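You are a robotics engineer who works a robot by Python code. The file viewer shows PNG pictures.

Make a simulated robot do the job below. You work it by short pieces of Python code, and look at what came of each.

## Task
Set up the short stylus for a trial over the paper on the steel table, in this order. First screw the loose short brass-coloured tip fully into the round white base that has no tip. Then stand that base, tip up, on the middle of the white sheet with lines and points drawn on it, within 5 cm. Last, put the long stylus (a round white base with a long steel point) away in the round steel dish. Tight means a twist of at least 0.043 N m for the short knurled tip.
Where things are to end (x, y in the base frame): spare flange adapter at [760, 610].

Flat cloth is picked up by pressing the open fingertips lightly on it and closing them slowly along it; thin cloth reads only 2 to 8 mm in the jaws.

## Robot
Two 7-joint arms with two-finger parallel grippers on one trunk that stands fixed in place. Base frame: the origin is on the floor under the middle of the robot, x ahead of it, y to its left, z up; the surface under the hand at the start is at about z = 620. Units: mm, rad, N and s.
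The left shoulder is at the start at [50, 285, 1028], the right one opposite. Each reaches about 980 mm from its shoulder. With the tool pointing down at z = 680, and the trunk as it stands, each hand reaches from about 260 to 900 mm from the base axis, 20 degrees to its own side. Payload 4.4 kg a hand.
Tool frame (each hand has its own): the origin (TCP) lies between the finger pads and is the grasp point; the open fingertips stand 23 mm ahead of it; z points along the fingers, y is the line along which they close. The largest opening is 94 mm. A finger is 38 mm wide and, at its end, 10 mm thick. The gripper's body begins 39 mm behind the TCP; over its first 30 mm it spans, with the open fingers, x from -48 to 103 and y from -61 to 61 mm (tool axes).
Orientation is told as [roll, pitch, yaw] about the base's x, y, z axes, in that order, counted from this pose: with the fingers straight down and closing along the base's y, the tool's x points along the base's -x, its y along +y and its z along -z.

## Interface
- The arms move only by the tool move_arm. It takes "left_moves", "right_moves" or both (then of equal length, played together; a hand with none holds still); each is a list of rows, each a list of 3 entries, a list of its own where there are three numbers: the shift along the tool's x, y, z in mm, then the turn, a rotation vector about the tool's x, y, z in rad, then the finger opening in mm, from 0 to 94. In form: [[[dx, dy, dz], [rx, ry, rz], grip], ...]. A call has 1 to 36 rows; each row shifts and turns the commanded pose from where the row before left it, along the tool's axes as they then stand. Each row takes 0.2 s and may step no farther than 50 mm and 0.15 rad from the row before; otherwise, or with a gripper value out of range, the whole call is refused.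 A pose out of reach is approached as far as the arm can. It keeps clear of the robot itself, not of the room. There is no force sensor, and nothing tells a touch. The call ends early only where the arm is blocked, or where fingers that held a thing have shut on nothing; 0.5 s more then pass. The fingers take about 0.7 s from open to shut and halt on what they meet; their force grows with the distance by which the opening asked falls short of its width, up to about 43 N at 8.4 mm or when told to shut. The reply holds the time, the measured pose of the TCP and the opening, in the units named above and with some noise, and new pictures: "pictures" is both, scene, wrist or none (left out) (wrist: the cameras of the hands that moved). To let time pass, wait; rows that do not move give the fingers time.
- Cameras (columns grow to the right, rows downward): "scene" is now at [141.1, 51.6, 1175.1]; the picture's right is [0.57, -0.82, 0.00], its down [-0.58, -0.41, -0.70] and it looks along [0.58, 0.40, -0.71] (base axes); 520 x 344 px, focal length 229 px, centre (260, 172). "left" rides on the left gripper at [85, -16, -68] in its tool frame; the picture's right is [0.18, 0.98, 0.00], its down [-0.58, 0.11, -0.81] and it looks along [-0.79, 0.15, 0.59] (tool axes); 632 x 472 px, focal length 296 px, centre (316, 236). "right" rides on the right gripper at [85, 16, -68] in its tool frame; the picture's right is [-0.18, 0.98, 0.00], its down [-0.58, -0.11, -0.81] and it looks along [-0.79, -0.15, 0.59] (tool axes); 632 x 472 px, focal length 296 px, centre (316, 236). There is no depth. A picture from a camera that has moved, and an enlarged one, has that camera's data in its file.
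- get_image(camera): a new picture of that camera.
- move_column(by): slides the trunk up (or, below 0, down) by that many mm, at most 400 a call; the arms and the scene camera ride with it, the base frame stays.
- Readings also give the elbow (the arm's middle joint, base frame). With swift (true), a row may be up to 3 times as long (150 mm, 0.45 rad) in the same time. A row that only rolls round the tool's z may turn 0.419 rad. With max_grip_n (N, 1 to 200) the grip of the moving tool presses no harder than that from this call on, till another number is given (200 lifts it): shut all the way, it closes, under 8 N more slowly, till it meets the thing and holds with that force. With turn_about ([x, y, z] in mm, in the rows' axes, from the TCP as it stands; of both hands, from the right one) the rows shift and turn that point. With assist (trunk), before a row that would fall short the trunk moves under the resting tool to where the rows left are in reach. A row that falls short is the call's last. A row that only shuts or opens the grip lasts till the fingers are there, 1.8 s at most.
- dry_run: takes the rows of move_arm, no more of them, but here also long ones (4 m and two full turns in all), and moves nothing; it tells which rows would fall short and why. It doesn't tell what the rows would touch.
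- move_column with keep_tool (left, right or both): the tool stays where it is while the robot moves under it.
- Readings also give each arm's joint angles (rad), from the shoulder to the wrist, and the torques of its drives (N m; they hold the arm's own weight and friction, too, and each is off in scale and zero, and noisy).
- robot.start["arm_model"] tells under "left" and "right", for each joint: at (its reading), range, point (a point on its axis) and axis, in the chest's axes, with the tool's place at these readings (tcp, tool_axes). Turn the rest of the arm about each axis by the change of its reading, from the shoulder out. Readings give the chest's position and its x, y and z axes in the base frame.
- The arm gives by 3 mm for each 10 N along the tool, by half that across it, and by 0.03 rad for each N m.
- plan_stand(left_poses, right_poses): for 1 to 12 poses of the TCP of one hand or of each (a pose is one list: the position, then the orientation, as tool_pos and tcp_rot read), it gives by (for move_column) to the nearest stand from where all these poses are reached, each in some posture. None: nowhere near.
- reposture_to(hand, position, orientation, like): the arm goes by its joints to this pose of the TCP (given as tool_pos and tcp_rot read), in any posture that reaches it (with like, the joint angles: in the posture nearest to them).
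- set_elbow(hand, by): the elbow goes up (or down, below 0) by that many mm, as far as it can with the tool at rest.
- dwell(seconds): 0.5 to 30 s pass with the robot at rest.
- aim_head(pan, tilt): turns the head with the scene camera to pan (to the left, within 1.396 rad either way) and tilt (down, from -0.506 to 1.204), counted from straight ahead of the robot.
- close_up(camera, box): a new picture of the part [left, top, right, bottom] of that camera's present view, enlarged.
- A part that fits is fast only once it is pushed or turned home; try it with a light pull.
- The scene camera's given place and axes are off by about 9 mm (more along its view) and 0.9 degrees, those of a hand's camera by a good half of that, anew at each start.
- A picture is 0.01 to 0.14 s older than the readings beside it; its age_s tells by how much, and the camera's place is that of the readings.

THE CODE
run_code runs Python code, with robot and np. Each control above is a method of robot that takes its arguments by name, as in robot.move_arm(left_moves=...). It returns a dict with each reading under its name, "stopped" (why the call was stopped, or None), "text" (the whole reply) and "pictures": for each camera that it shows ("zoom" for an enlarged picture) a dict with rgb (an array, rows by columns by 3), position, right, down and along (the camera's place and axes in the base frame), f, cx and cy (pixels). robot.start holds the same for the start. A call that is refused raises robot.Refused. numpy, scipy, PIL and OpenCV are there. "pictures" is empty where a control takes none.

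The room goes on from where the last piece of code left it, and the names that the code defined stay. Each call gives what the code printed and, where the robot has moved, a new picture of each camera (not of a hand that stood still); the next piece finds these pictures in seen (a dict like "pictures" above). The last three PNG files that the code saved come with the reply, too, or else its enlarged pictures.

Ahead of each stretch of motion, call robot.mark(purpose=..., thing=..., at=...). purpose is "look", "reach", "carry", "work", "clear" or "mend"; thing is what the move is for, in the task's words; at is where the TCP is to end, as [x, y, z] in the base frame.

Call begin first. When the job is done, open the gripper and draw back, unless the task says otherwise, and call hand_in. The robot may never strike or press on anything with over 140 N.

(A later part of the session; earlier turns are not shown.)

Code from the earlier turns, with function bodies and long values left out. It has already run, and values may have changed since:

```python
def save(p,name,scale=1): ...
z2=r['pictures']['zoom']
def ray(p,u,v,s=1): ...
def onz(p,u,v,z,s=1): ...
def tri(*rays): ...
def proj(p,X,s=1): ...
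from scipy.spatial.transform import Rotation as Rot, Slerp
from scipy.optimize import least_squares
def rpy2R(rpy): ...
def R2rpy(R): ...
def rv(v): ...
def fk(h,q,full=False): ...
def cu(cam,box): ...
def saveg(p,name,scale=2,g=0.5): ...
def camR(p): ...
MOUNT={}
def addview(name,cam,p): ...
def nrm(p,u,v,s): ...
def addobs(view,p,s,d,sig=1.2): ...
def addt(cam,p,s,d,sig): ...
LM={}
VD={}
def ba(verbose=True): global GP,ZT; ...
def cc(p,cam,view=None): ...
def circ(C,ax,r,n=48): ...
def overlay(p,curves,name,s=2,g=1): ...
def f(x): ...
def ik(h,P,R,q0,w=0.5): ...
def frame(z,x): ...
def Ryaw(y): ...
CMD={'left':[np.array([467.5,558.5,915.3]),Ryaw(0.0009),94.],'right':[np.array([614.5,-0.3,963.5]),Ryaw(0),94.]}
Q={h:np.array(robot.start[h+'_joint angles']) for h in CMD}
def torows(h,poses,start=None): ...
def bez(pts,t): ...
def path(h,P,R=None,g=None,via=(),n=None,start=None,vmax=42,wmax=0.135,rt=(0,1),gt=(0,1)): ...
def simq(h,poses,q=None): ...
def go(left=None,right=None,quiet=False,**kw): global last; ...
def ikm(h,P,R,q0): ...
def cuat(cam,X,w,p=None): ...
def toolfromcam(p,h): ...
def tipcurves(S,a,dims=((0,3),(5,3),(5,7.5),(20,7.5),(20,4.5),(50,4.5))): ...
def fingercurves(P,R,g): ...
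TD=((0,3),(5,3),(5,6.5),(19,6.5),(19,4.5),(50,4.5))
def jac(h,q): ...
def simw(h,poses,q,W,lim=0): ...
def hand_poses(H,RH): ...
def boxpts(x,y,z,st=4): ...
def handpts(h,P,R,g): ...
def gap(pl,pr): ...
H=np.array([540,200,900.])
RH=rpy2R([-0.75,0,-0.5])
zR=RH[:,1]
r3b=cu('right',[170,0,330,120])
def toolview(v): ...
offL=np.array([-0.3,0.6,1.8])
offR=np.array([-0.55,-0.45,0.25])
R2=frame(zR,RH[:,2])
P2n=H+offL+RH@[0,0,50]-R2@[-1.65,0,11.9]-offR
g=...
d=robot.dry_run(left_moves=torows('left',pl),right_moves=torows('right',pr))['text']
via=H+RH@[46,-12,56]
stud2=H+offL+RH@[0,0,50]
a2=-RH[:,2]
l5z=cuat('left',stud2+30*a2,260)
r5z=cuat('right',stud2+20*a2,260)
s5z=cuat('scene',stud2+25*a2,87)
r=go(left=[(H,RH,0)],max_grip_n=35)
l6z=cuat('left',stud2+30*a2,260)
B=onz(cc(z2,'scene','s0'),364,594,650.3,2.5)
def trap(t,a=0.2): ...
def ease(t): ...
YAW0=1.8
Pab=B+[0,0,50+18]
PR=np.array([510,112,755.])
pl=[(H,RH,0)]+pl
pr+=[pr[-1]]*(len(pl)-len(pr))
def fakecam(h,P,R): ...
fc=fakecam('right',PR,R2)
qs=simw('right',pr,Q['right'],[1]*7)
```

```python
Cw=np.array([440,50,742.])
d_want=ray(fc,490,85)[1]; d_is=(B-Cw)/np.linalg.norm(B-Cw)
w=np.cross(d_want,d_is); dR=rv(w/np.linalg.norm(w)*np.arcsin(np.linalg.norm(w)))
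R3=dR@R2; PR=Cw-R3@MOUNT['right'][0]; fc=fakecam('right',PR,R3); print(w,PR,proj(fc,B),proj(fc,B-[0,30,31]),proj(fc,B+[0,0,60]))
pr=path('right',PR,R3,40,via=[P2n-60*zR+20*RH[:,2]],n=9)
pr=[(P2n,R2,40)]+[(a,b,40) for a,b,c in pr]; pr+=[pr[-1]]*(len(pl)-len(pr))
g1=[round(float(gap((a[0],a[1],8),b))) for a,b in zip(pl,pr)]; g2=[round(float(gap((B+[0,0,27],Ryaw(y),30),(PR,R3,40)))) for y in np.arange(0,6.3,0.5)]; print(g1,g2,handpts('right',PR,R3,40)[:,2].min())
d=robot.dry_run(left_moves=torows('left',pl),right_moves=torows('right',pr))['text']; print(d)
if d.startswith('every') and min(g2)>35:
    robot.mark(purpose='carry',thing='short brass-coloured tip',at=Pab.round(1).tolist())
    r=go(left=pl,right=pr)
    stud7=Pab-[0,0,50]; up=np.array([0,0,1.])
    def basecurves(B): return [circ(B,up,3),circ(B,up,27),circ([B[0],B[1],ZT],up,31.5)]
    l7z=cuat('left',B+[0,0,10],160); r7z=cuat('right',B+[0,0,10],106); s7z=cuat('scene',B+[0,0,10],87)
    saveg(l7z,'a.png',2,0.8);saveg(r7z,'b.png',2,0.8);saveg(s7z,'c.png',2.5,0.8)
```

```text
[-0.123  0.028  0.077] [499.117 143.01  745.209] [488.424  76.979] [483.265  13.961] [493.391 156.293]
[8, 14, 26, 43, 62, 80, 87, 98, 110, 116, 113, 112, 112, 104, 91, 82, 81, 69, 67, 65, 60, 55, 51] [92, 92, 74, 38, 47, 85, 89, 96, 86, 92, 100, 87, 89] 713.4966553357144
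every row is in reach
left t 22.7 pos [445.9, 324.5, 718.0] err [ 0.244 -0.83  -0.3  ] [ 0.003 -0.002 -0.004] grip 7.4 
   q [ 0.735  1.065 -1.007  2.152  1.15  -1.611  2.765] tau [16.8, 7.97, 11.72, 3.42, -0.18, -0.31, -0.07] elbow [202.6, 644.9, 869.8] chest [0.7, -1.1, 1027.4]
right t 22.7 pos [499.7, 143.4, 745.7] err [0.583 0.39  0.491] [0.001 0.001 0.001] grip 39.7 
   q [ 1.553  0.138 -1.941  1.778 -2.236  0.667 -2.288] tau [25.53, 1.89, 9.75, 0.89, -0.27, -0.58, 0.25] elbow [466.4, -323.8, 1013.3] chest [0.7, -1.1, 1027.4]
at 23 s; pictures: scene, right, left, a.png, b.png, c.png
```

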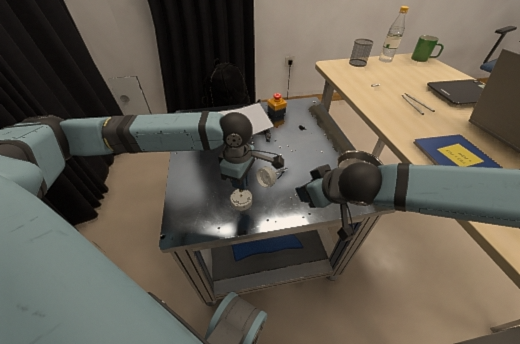

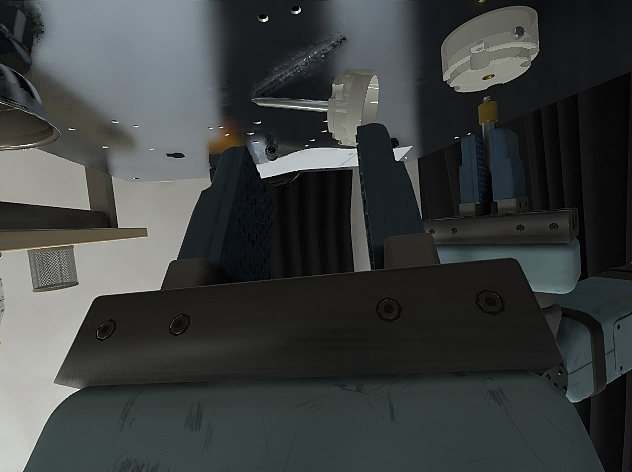

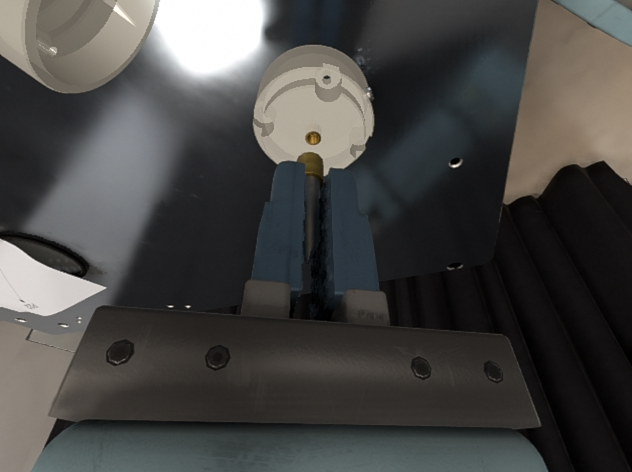

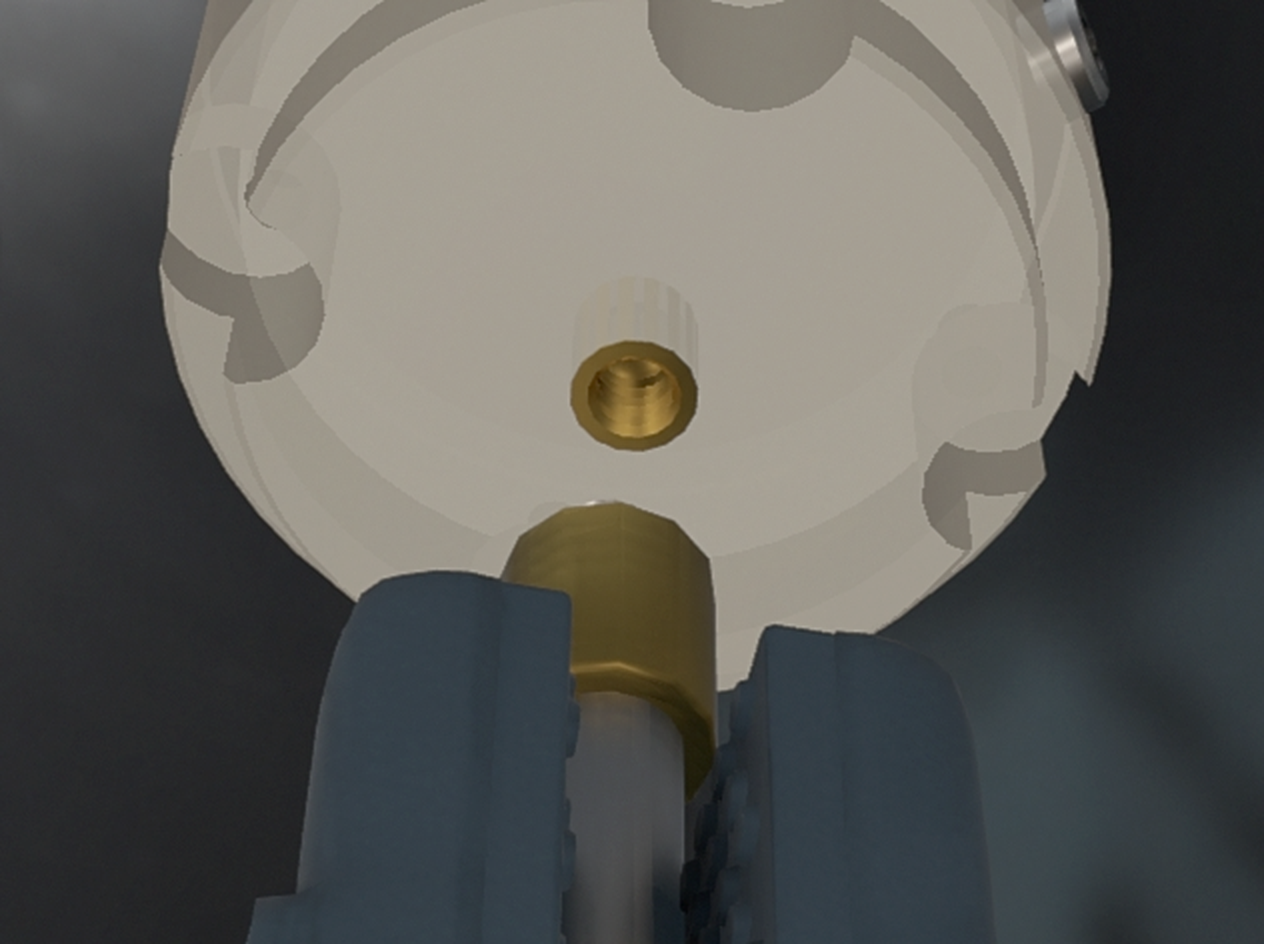

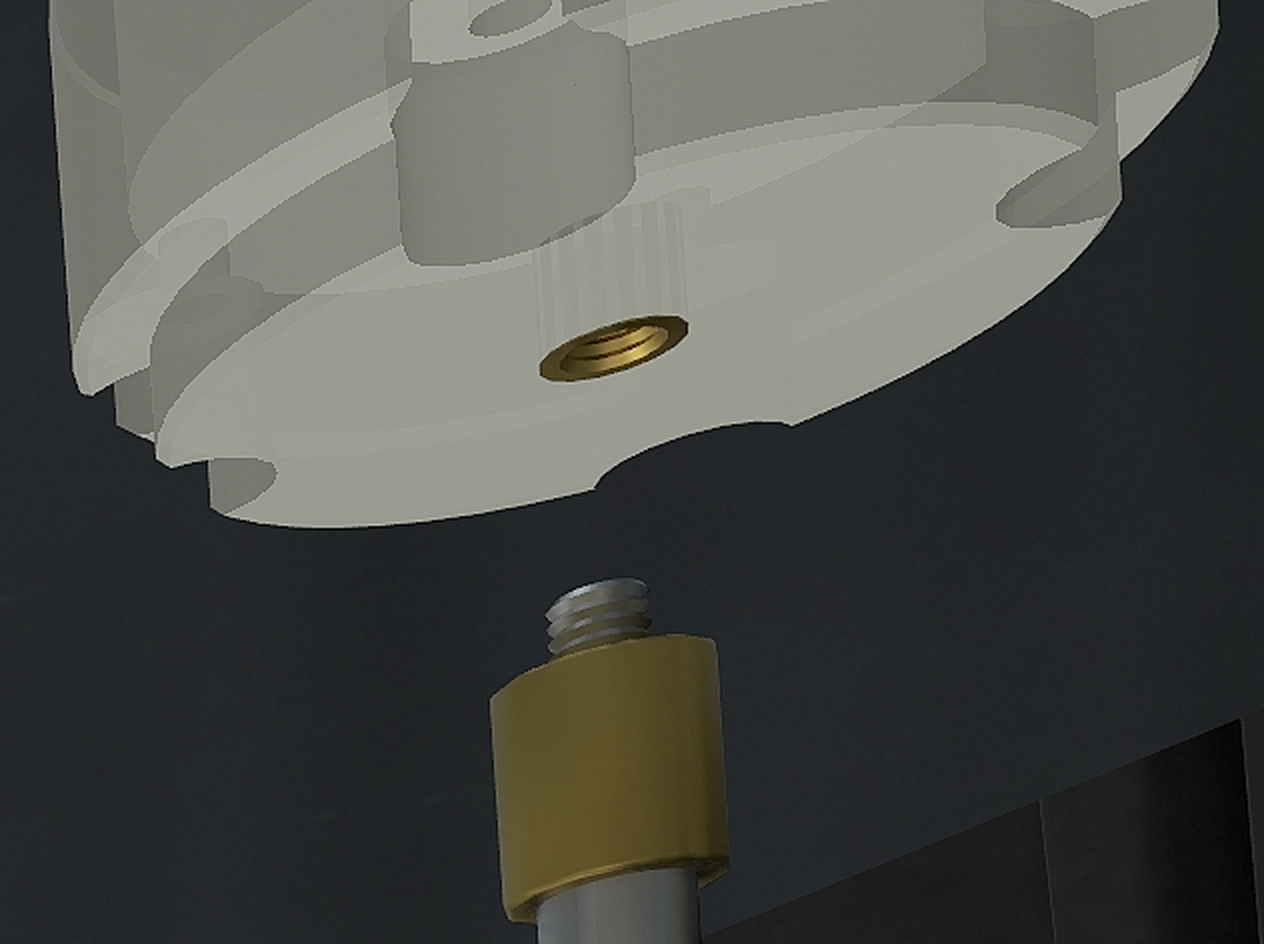

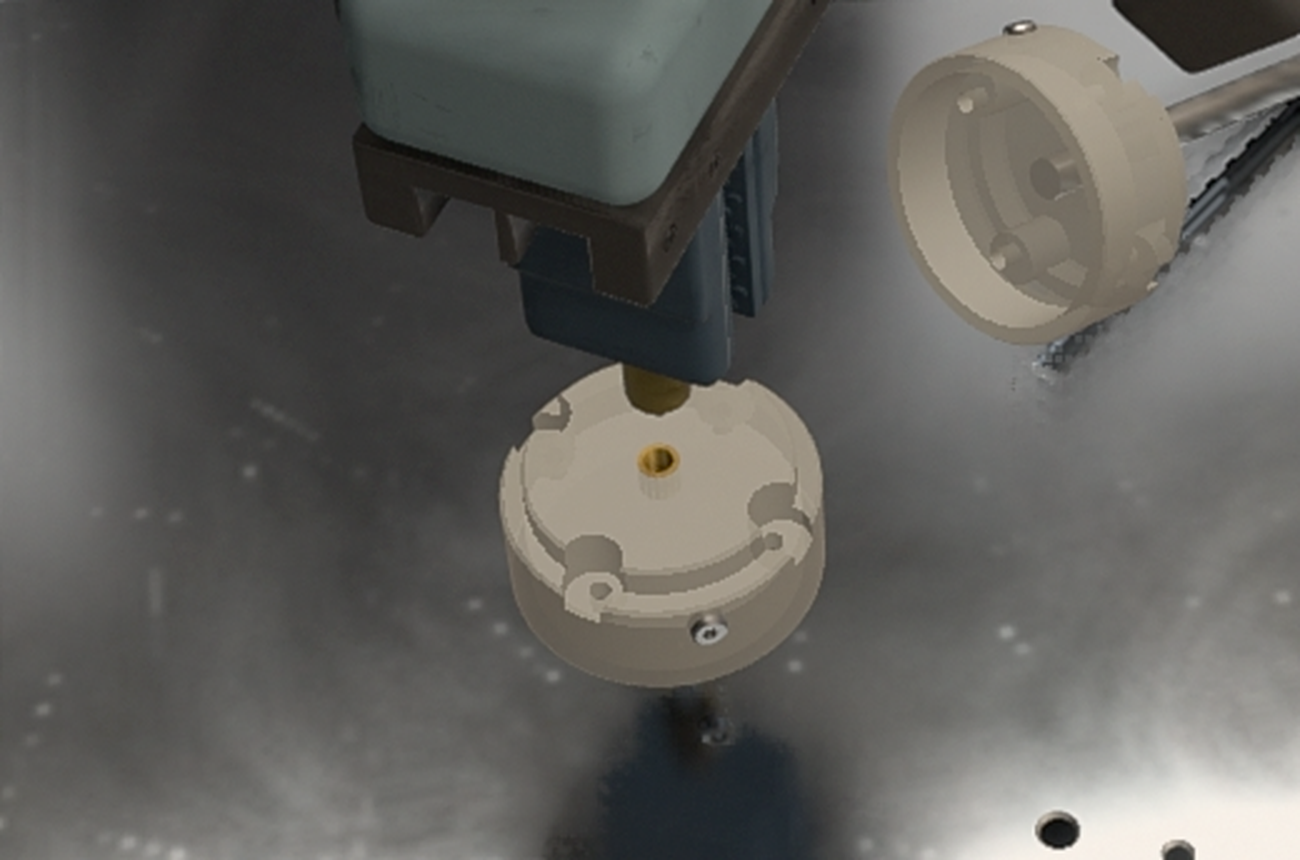

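```python
addview('l7','left',l7z); addview('r7','right',r7z); addview('s7','scene',s7z)
addobs('l7',l7z,2,dict(Bh=(634.5,395.5)),2); addobs('r7',r7z,2,dict(Bh=(614,348)),2); addobs('s7',s7z,2.5,dict(Bh=(658.5,460),longB=(1043,177),longS=(1020,26))); addobs('s0',z2,2.5,dict(Bh=(364,594)))
r7b=cuat('right',B+[0,0,42],170); l7b=cuat('left',B+[0,0,42],190); r7c=cu('right',[230,0,430,150])
overlay(cc(l7b,'left'),tipcurves(stud7,up,TD)+[B],'a.png',2,0.7); overlay(cc(r7b,'right'),tipcurves(stud7,up,TD)+[B]+fingercurves(Pab,Ryaw(YAW0),8),'b.png',2,0.6); overlay(cc(r7c,'right'),[LM[k] for k in ('longP','longS','h1','h5','h6','p3','p4','p1','p2')],'c.png',2,0.7)
```

```text
at 23 s; pictures: a.png, b.png, c.png
```

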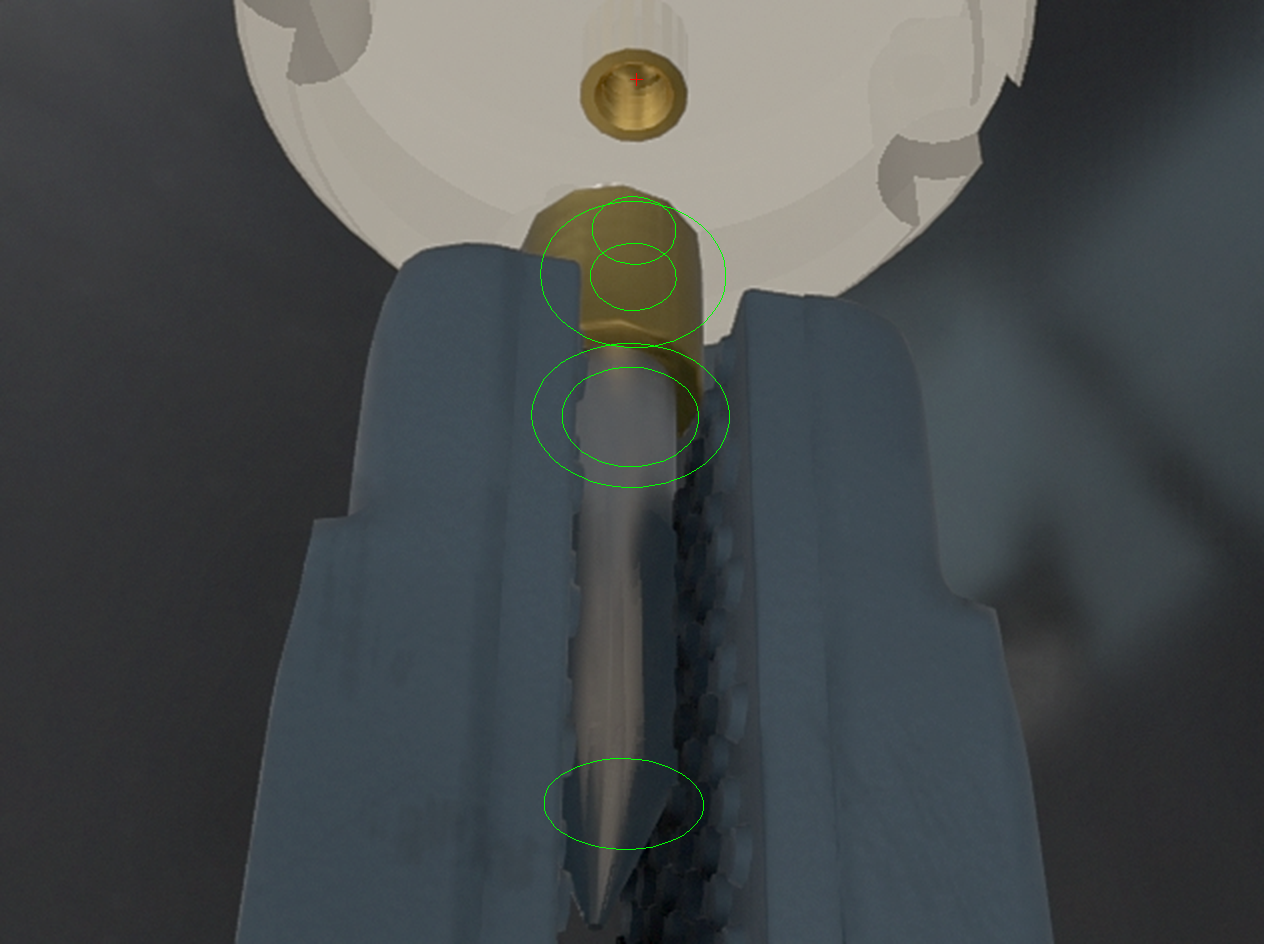

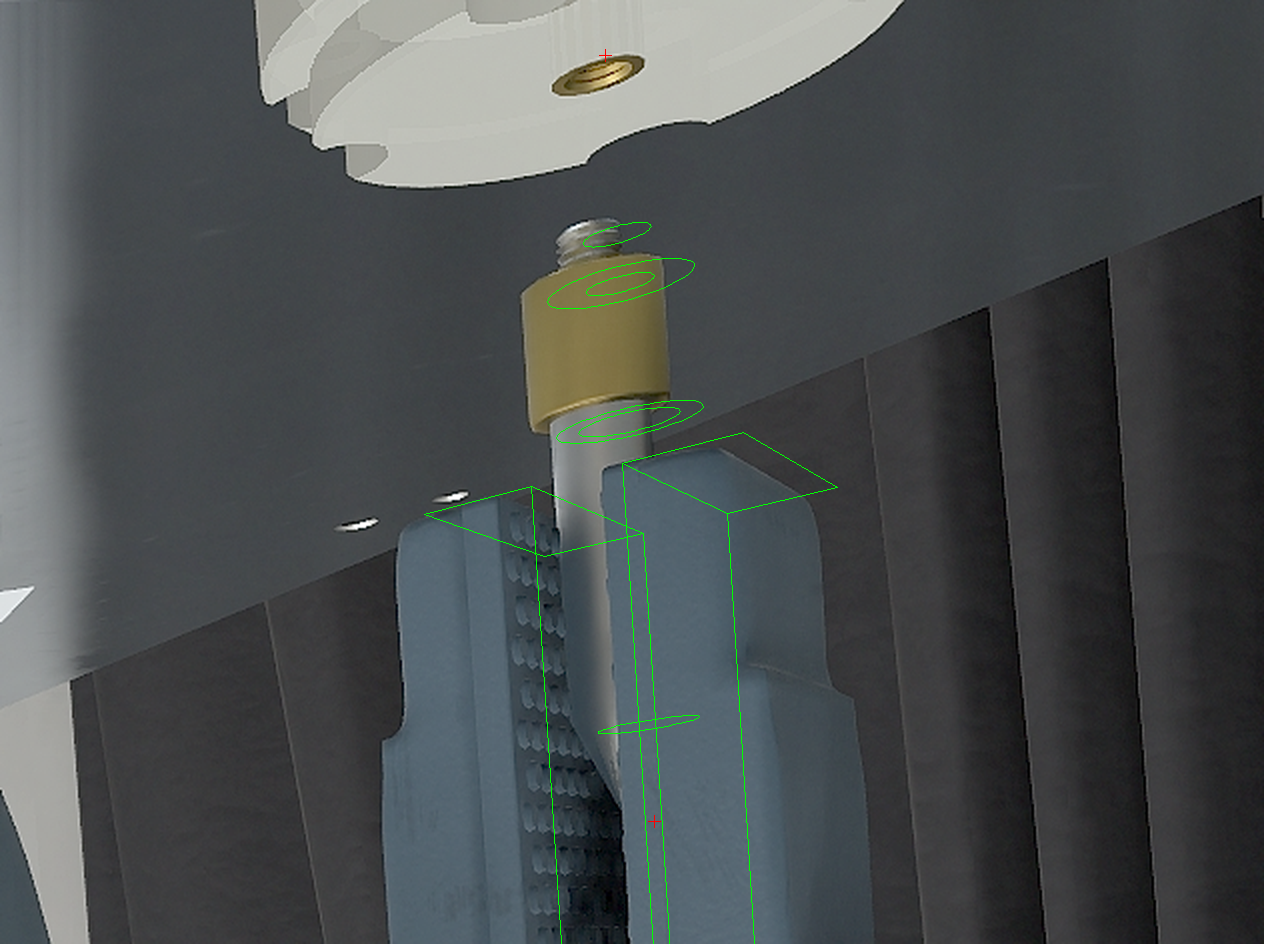

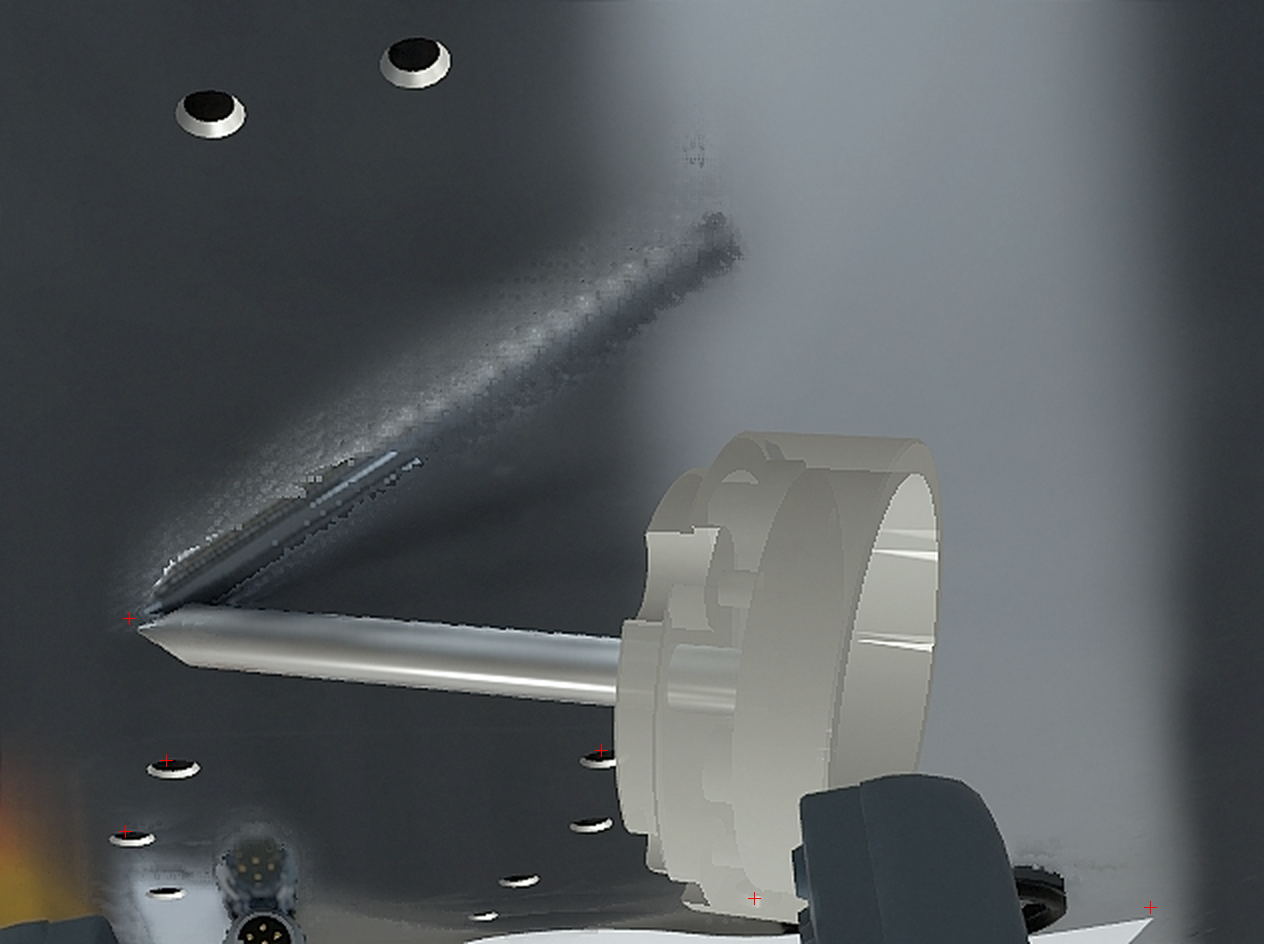

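```python
addobs('r7',r7c,2,dict(h5=(173,769),h6=(132,839),h7=(165,893),h2=(591,825),h3=(518,881),h4=(483,916),longP=(138,630),hm1=(415,63),hm2=(210,114)),1.5)
addobs('s0',z2,2.5,dict(hm1=(1015,631),hm2=(1082,590)))
addobs('r3',r3b,2,dict(hm2=(56,872)))
addobs('r7',r7b,2,dict(hk1=(450,497),hk2=(357,525)),1.5)
addobs('l7',l7z,2,dict(Bs=(1088,48)),5); addobs('s7',s7z,2.5,dict(Bs=(710,634)),2)
sd=ba(); print(LM['Bh'],sd['Bh'],VD['l7'],VD['r7'],VD['s7'])
def perturb(p,e):
    R=camR(p); q=dict(p); q['position']=np.array(p['position'])+R@e[:3]; q['right'],q['down'],q['along']=(R@rv(e[3:])).T; return q
def projn(p,X,s):
    q=np.array(X)-p['position']; w=q@p['along']; return np.stack([p['cx']+p['f']*(q@p['right'])/w,p['cy']+p['f']*(q@p['down'])/w],-1)*s
def support(p,C,ax,r,s,dirn): return (projn(p,circ(C,ax,r,180),s)@np.array(dirn,float)).max()
Lb=cc(l7b,'left','l7'); Lz=cc(l7z,'left','l7'); Rz=cc(r7z,'right','r7'); Sz=cc(s7z,'scene','s7')
Pt,Rt=toolview('l7')
def f(x):
    S=x[:3]; a=np.r_[x[3:5],1]; a/=np.linalg.norm(a); Bh=x[5:8]; R_=perturb(Rz,np.r_[x[8:10],0,0,0,0]); S_=perturb(Sz,np.r_[x[10:12],0,0,0,0]); rc=6.4
    res=list((proj(Lz,Bh,2)-[634.5,395.5])/1.5)+list((proj(R_,Bh,2)-[614,348])/1.5)+list((proj(S_,Bh,2.5)-[658.5,460])/1.2)
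    res+=list((proj(R_,S+0.4*a,2)-[597,600])/[1.5,4])+list((proj(R_,S+5.3*a,2)-[604,670])/[1.5,4])+list((proj(R_,S+18.7*a,2)-[617.5,891])/[1.5,4])
    res+=list((proj(Lb,S+59.9*a,2)-[595,927])/[2,3])
    res+=[(support(Lb,S+5.3*a,a,rc,2,[0,-1])+185)/3,(support(Lb,S+5.3*a,a,rc,2,[1,0])-701)/2,(support(Lb,S+18.7*a,a,rc,2,[1,0])-706)/2,(support(Lb,S+18.7*a,a,rc,2,[0,-1])+323)/3]
    res+=[(support(S_,S+5.3*a,a,rc,2.5,[0,1])-415)/2,(support(S_,S+8*a,a,rc,2.5,[1,0])-691)/1.5,(support(S_,S+8*a,a,rc,2.5,[-1,0])+623)/1.5]
    res+=list(x[8:12]/1.0)
    return np.array(res)
s=least_squares(f,np.r_[stud7,0,0,LM['Bh'],0,0,0,0]); x=s.x; cov=np.linalg.inv(s.jac.T@s.jac)
print(x,np.sqrt(np.diag(cov)),s.fun); D=np.zeros((3,12));D[:,5:8]=np.eye(3);D[:,:3]=-np.eye(3)
print('hole-stud',D@x,np.sqrt(np.diag(D@cov@D.T)))
print('stud in tool',Rt.T@(x[:3]-Pt),'axis',Rt.T@np.r_[x[3:5],1],'tool',Pt,Pt-Pab,Rt[:,2])
```

```text
cost 44.44412729351781 zt 620.038250802555 +- 0.49909756208802286 g [ 25.768 -47.796  21.53   39.22   25.529  46.609 -58.062  18.195]
scene [ 0.774  5.241 -4.755 -0.008  0.008  0.013] [0.837 0.814 0.928 0.001 0.001 0.002]
left [ 2.753 -5.823 -0.027  0.005  0.002 -0.006] [0.204 0.3   0.362 0.002 0.001 0.001]
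right [ 3.289  4.456  2.849  0.007 -0.008  0.004] [0.249 0.279 0.363 0.001 0.001 0.001]
('right', 'r-', array([-0.168, -2.102]))
[445.558 325.684 651.138] [0.321 0.411 0.493] [ 0.099 -0.109 -0.066  0.     0.     0.   ] [ 0.121 -0.131 -0.481  0.    -0.    -0.001] [-0.002 -0.013 -0.03   0.     0.     0.   ]
[447.277 325.269 666.332  -0.007   0.012 445.551 325.589 651.306   0.064
   0.146   0.044  -0.047] [0.196 0.36  0.602 0.004 0.011 0.197 0.441 0.653 0.219 0.573 0.42  0.378] [ 0.484  0.333 -0.558 -0.127 -0.068  0.117  0.443 -0.181 -0.502  1.627
  0.629 -1.07   0.045  0.261 -0.     0.367 -1.044  0.999 -0.208 -0.085
 -0.181  0.064  0.146  0.044 -0.047]
hole-stud [ -1.727   0.32  -15.026] [0.089 0.268 0.195]
stud in tool [-0.68   0.023 52.436] axis [-0.016  0.002 -1.   ] tool [447.4   324.448 718.766] [ 1.744 -0.882  0.466] [ 0.001  0.003 -1.   ]
at 23 s; pictures: none, as the robot has not moved
```

```python
studT=np.array([-0.6,0,52.4]); BH=x[5:8].copy(); XR=x[8:10].copy()
Pc=Pab+np.array([-1.7,0.3,-15.0])   # commanded TCP with the stud end level with the mouth
robot.mark(purpose='carry',thing='short brass-coloured tip',at=Pc.round(1).tolist())
r=go(left=path('left',Pc+[0,0,1.2],n=3))
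uR,vR=proj(cc(robot.get_image(camera='right')['pictures']['right'],'right'),B+[0,0,4]); boxR=[uR-53,vR-40,uR+53,vR+39]
def look(tag=''):
    global lz,rz,sz
    lz=cu('left',[252,100,372,190]); rz=cu('right',boxR); sz=cu('scene',[198,166,285,224])
    saveg(lz,'a.png',1.5,0.8); save({'rgb':(255*(rz['rgb'][::-1,::-1]/255.)**0.75)},'b.png',2); saveg(sz,'c.png',2,0.8)
look()
```

```text
left t 23.6 pos [445.7, 326.2, 703.9] err [ 1.744  0.57  -0.6  ] [ 0.003 -0.001 -0.007] grip 7.4 
   q [ 0.712  1.065 -1.018  2.142  1.127 -1.587  2.756] tau [16.25, 8.15, 11.59, 3.89, -0.2, -0.22, -0.15] elbow [201.7, 643.0, 869.2] chest [0.6, -1.2, 1027.4]
at 24 s; pictures: scene, left, a.png, b.png, c.png
```

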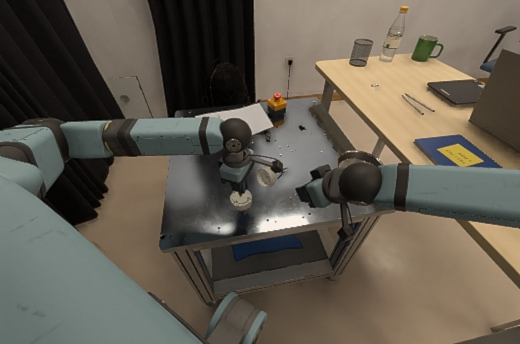

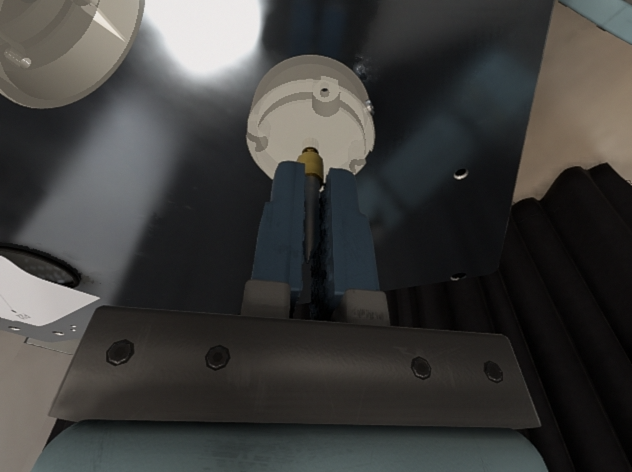

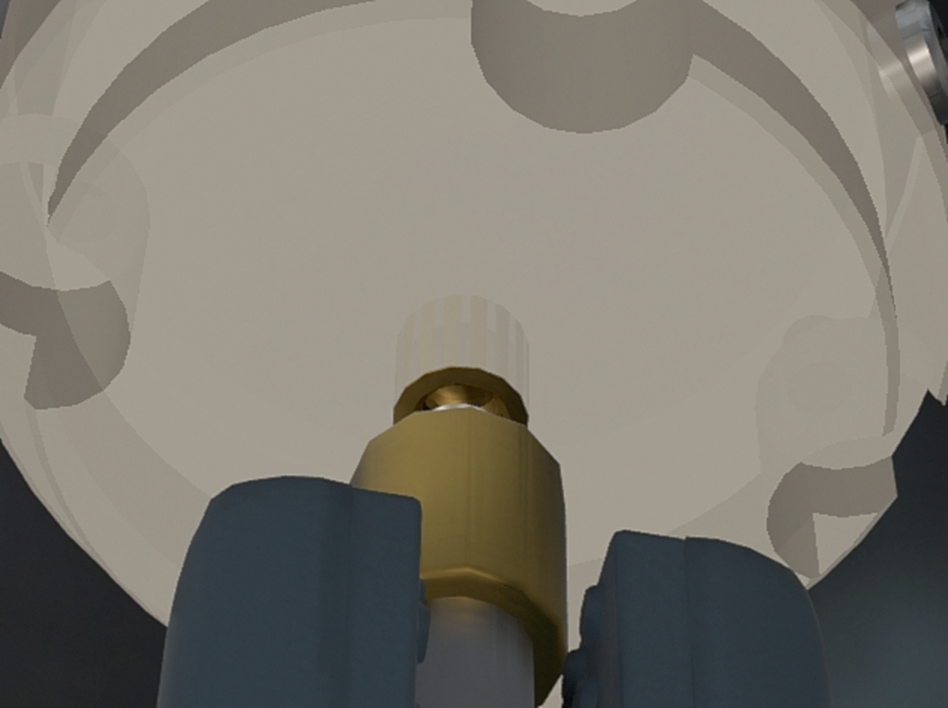

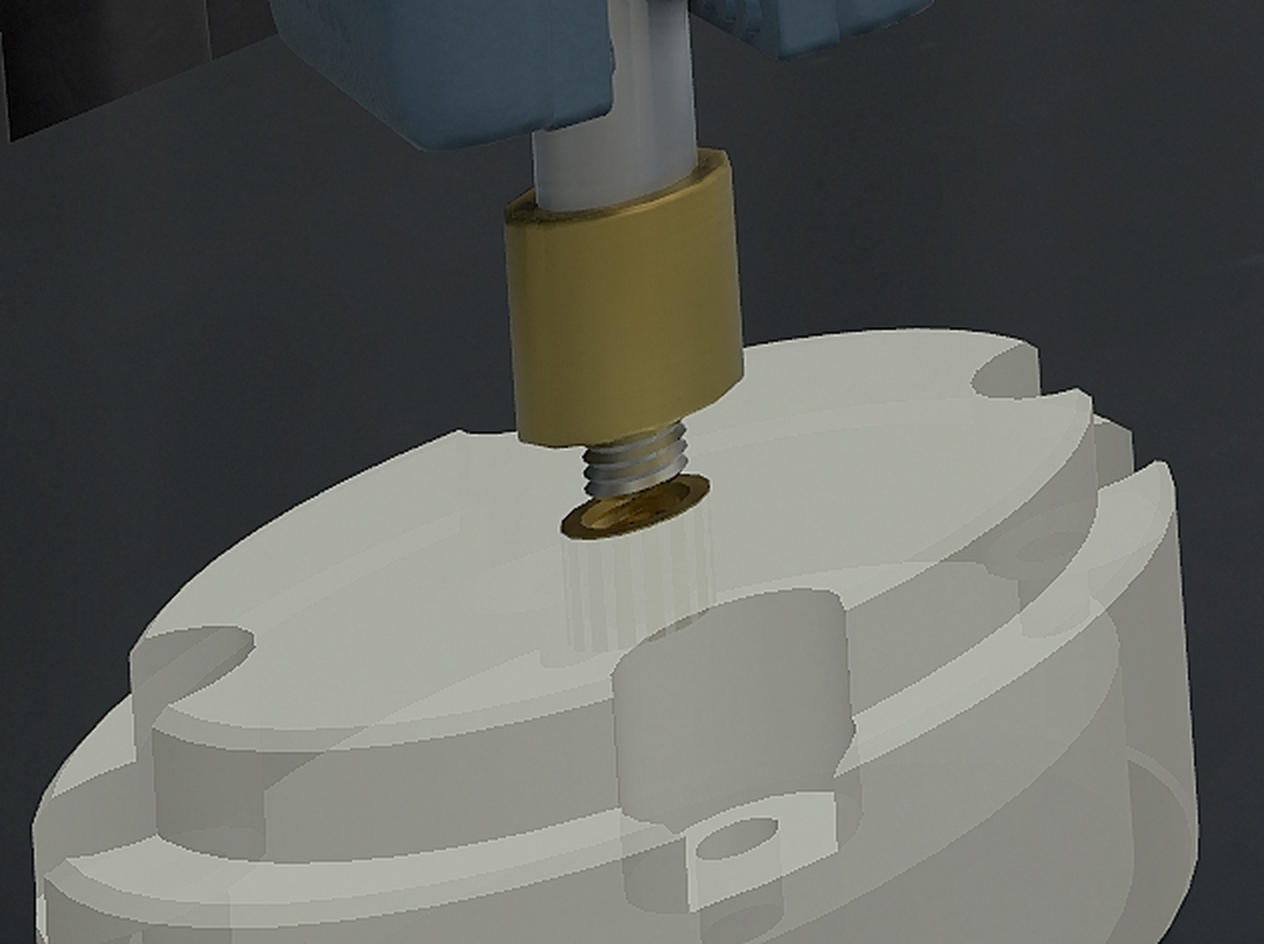

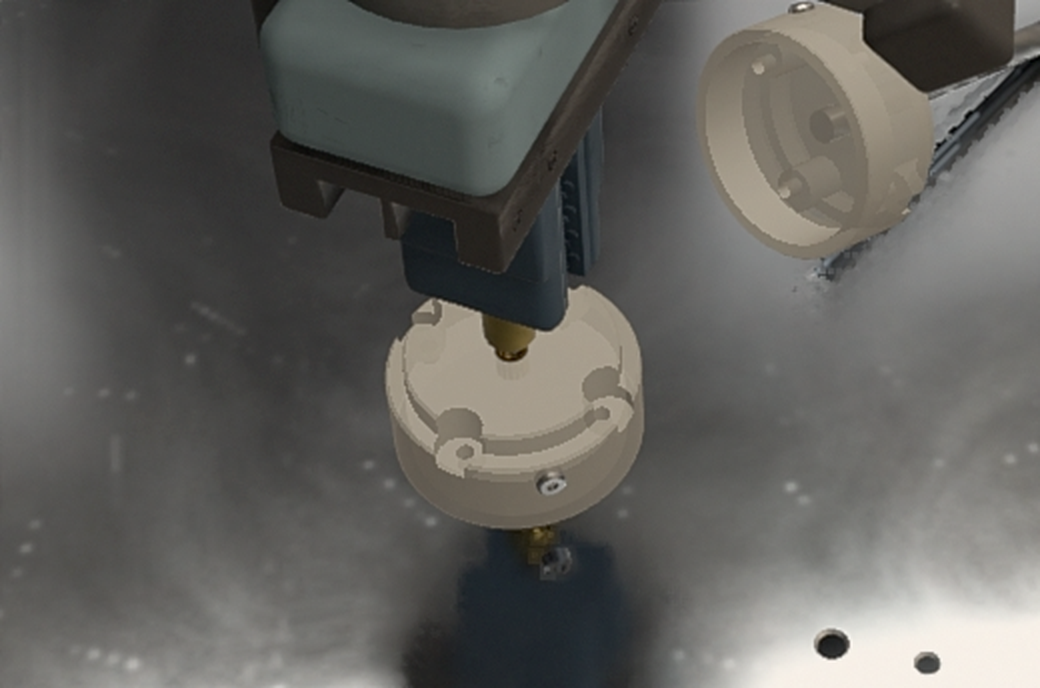

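```python
def twist(ang,dz,g,piv=(0,0,0),step=0.41,start=None):
    P,R,_=start or CMD['left']; piv=np.array(piv,float); C=P+R@piv; n=int(np.ceil(abs(ang)/step)); out=[]
    for i in range(1,n+1):
        Ri=R@rv([0,0,ang*i/n]); out.append((C-Ri@piv+[0,0,-dz*i/n],Ri,g))
    return out
_tr=torows
def torows(h,poses,start=None):
    P,R=(start or CMD[h])[:2]; rows=[]
    for p,r,g in poses:
        rows.append([np.round(R.T@(p-P),5).tolist(),np.round(Rot.from_matrix(R.T@r).as_rotvec(),7).tolist(),float(g)]);P,R=p,r
    return rows
robot.mark(purpose='work',thing='short brass-coloured tip',at=(Pc-[0,0,3]).round(1).tolist())
p=path('left',Pc-[0,0,2.2],n=2); p+=twist(2.8,0.7,0,piv=studT,start=p[-1])
r=go(left=p); look()
```

```text
left t 25.9 pos [444.6, 326.3, 702.9] err [ 1.104 -0.419  2.5  ] [-0.002 -0.002  0.002] grip 7.4 
   q [ 0.906  1.11  -1.257  2.143  1.175 -1.48   0.005] tau [15.19, 6.44, 9.69, 2.03, -0.17, -0.37, -0.07] elbow [216.0, 653.0, 906.8] chest [-1.0, -0.8, 1029.4]
at 26 s; pictures: scene, left, a.png, b.png, c.png
```

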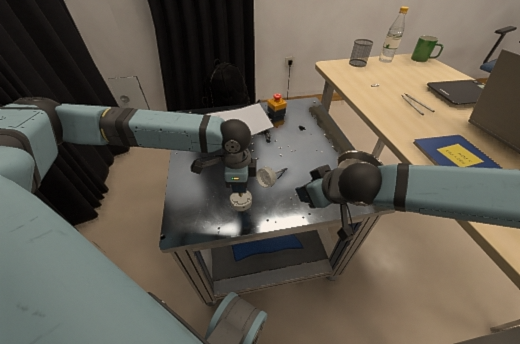

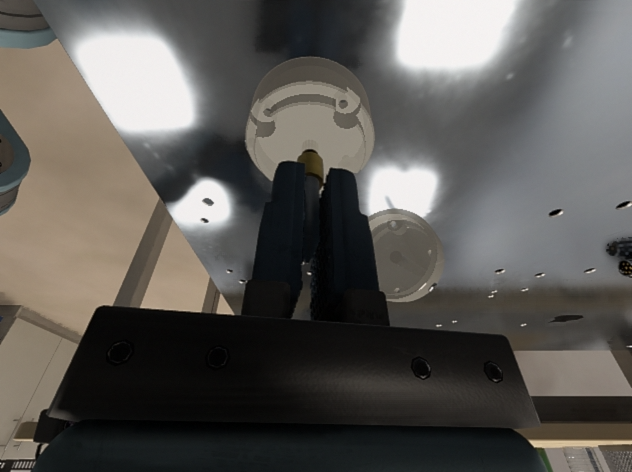

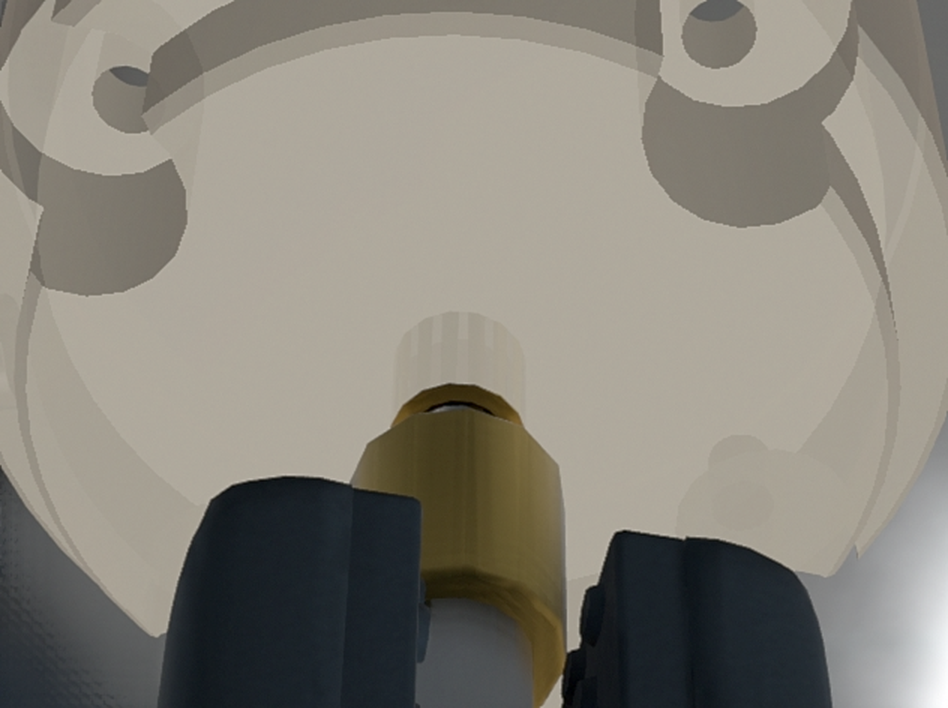

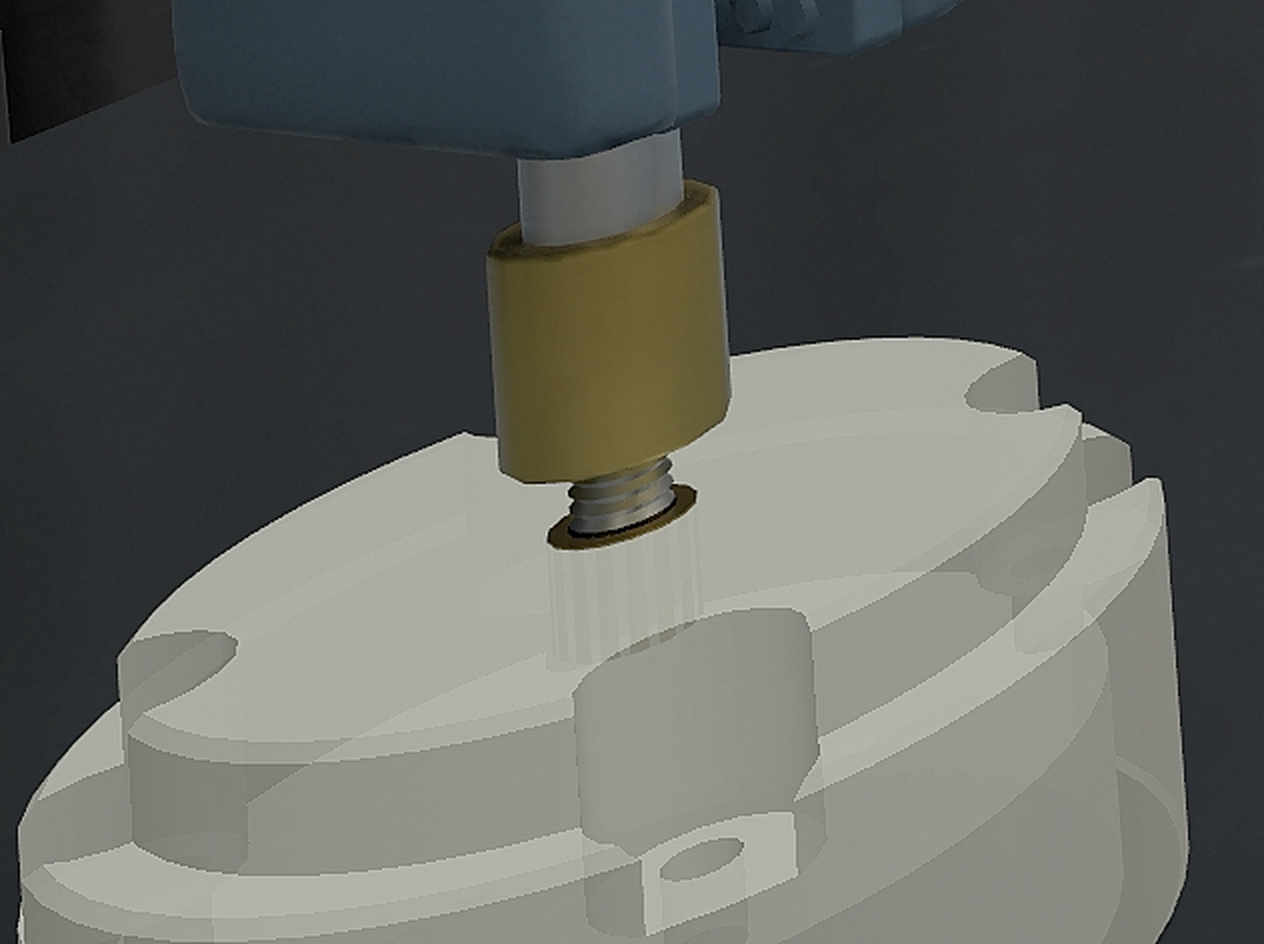

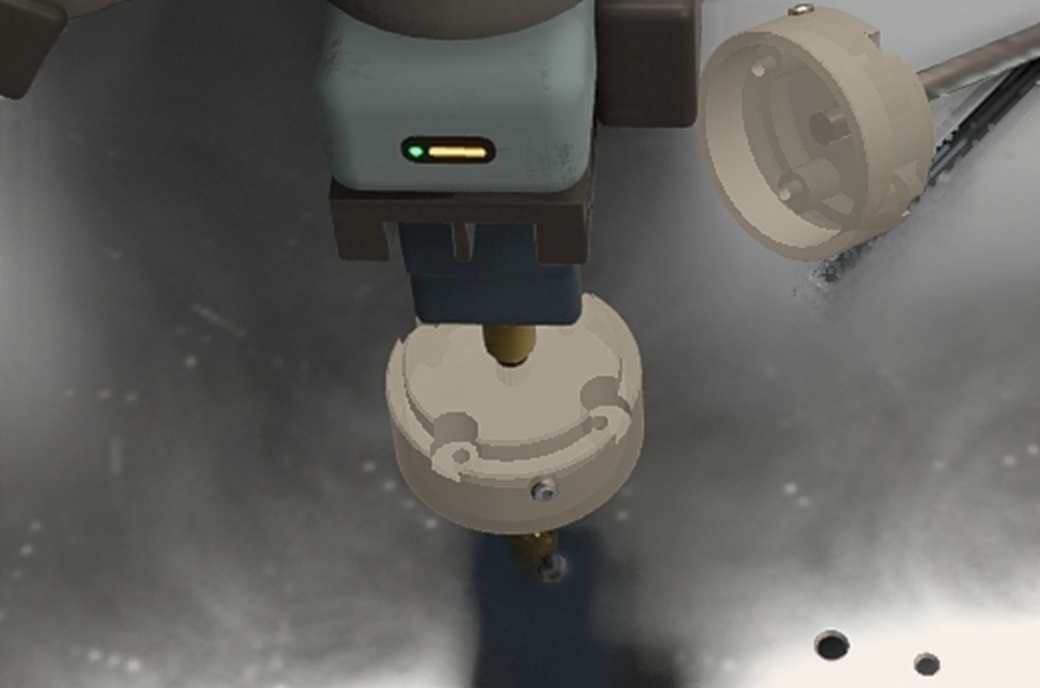

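```python
r=go(left=twist(2.85,0.6,0,piv=studT)); look()
```

```text
left t 27.8 pos [443.9, 326.5, 701.7] err [-0.375  0.676  1.9  ] [0.002 0.001 0.001] grip 7.4 
   q [ 1.093  1.122 -1.473  2.14   1.215 -1.405 -2.812] tau [15.35, 3.41, 9.49, 2.22, -0.12, -0.05, -0.13] elbow [230.1, 657.0, 936.0] chest [-1.1, -0.7, 1029.0]
at 28 s; pictures: scene, left, a.png, b.png, c.png
```

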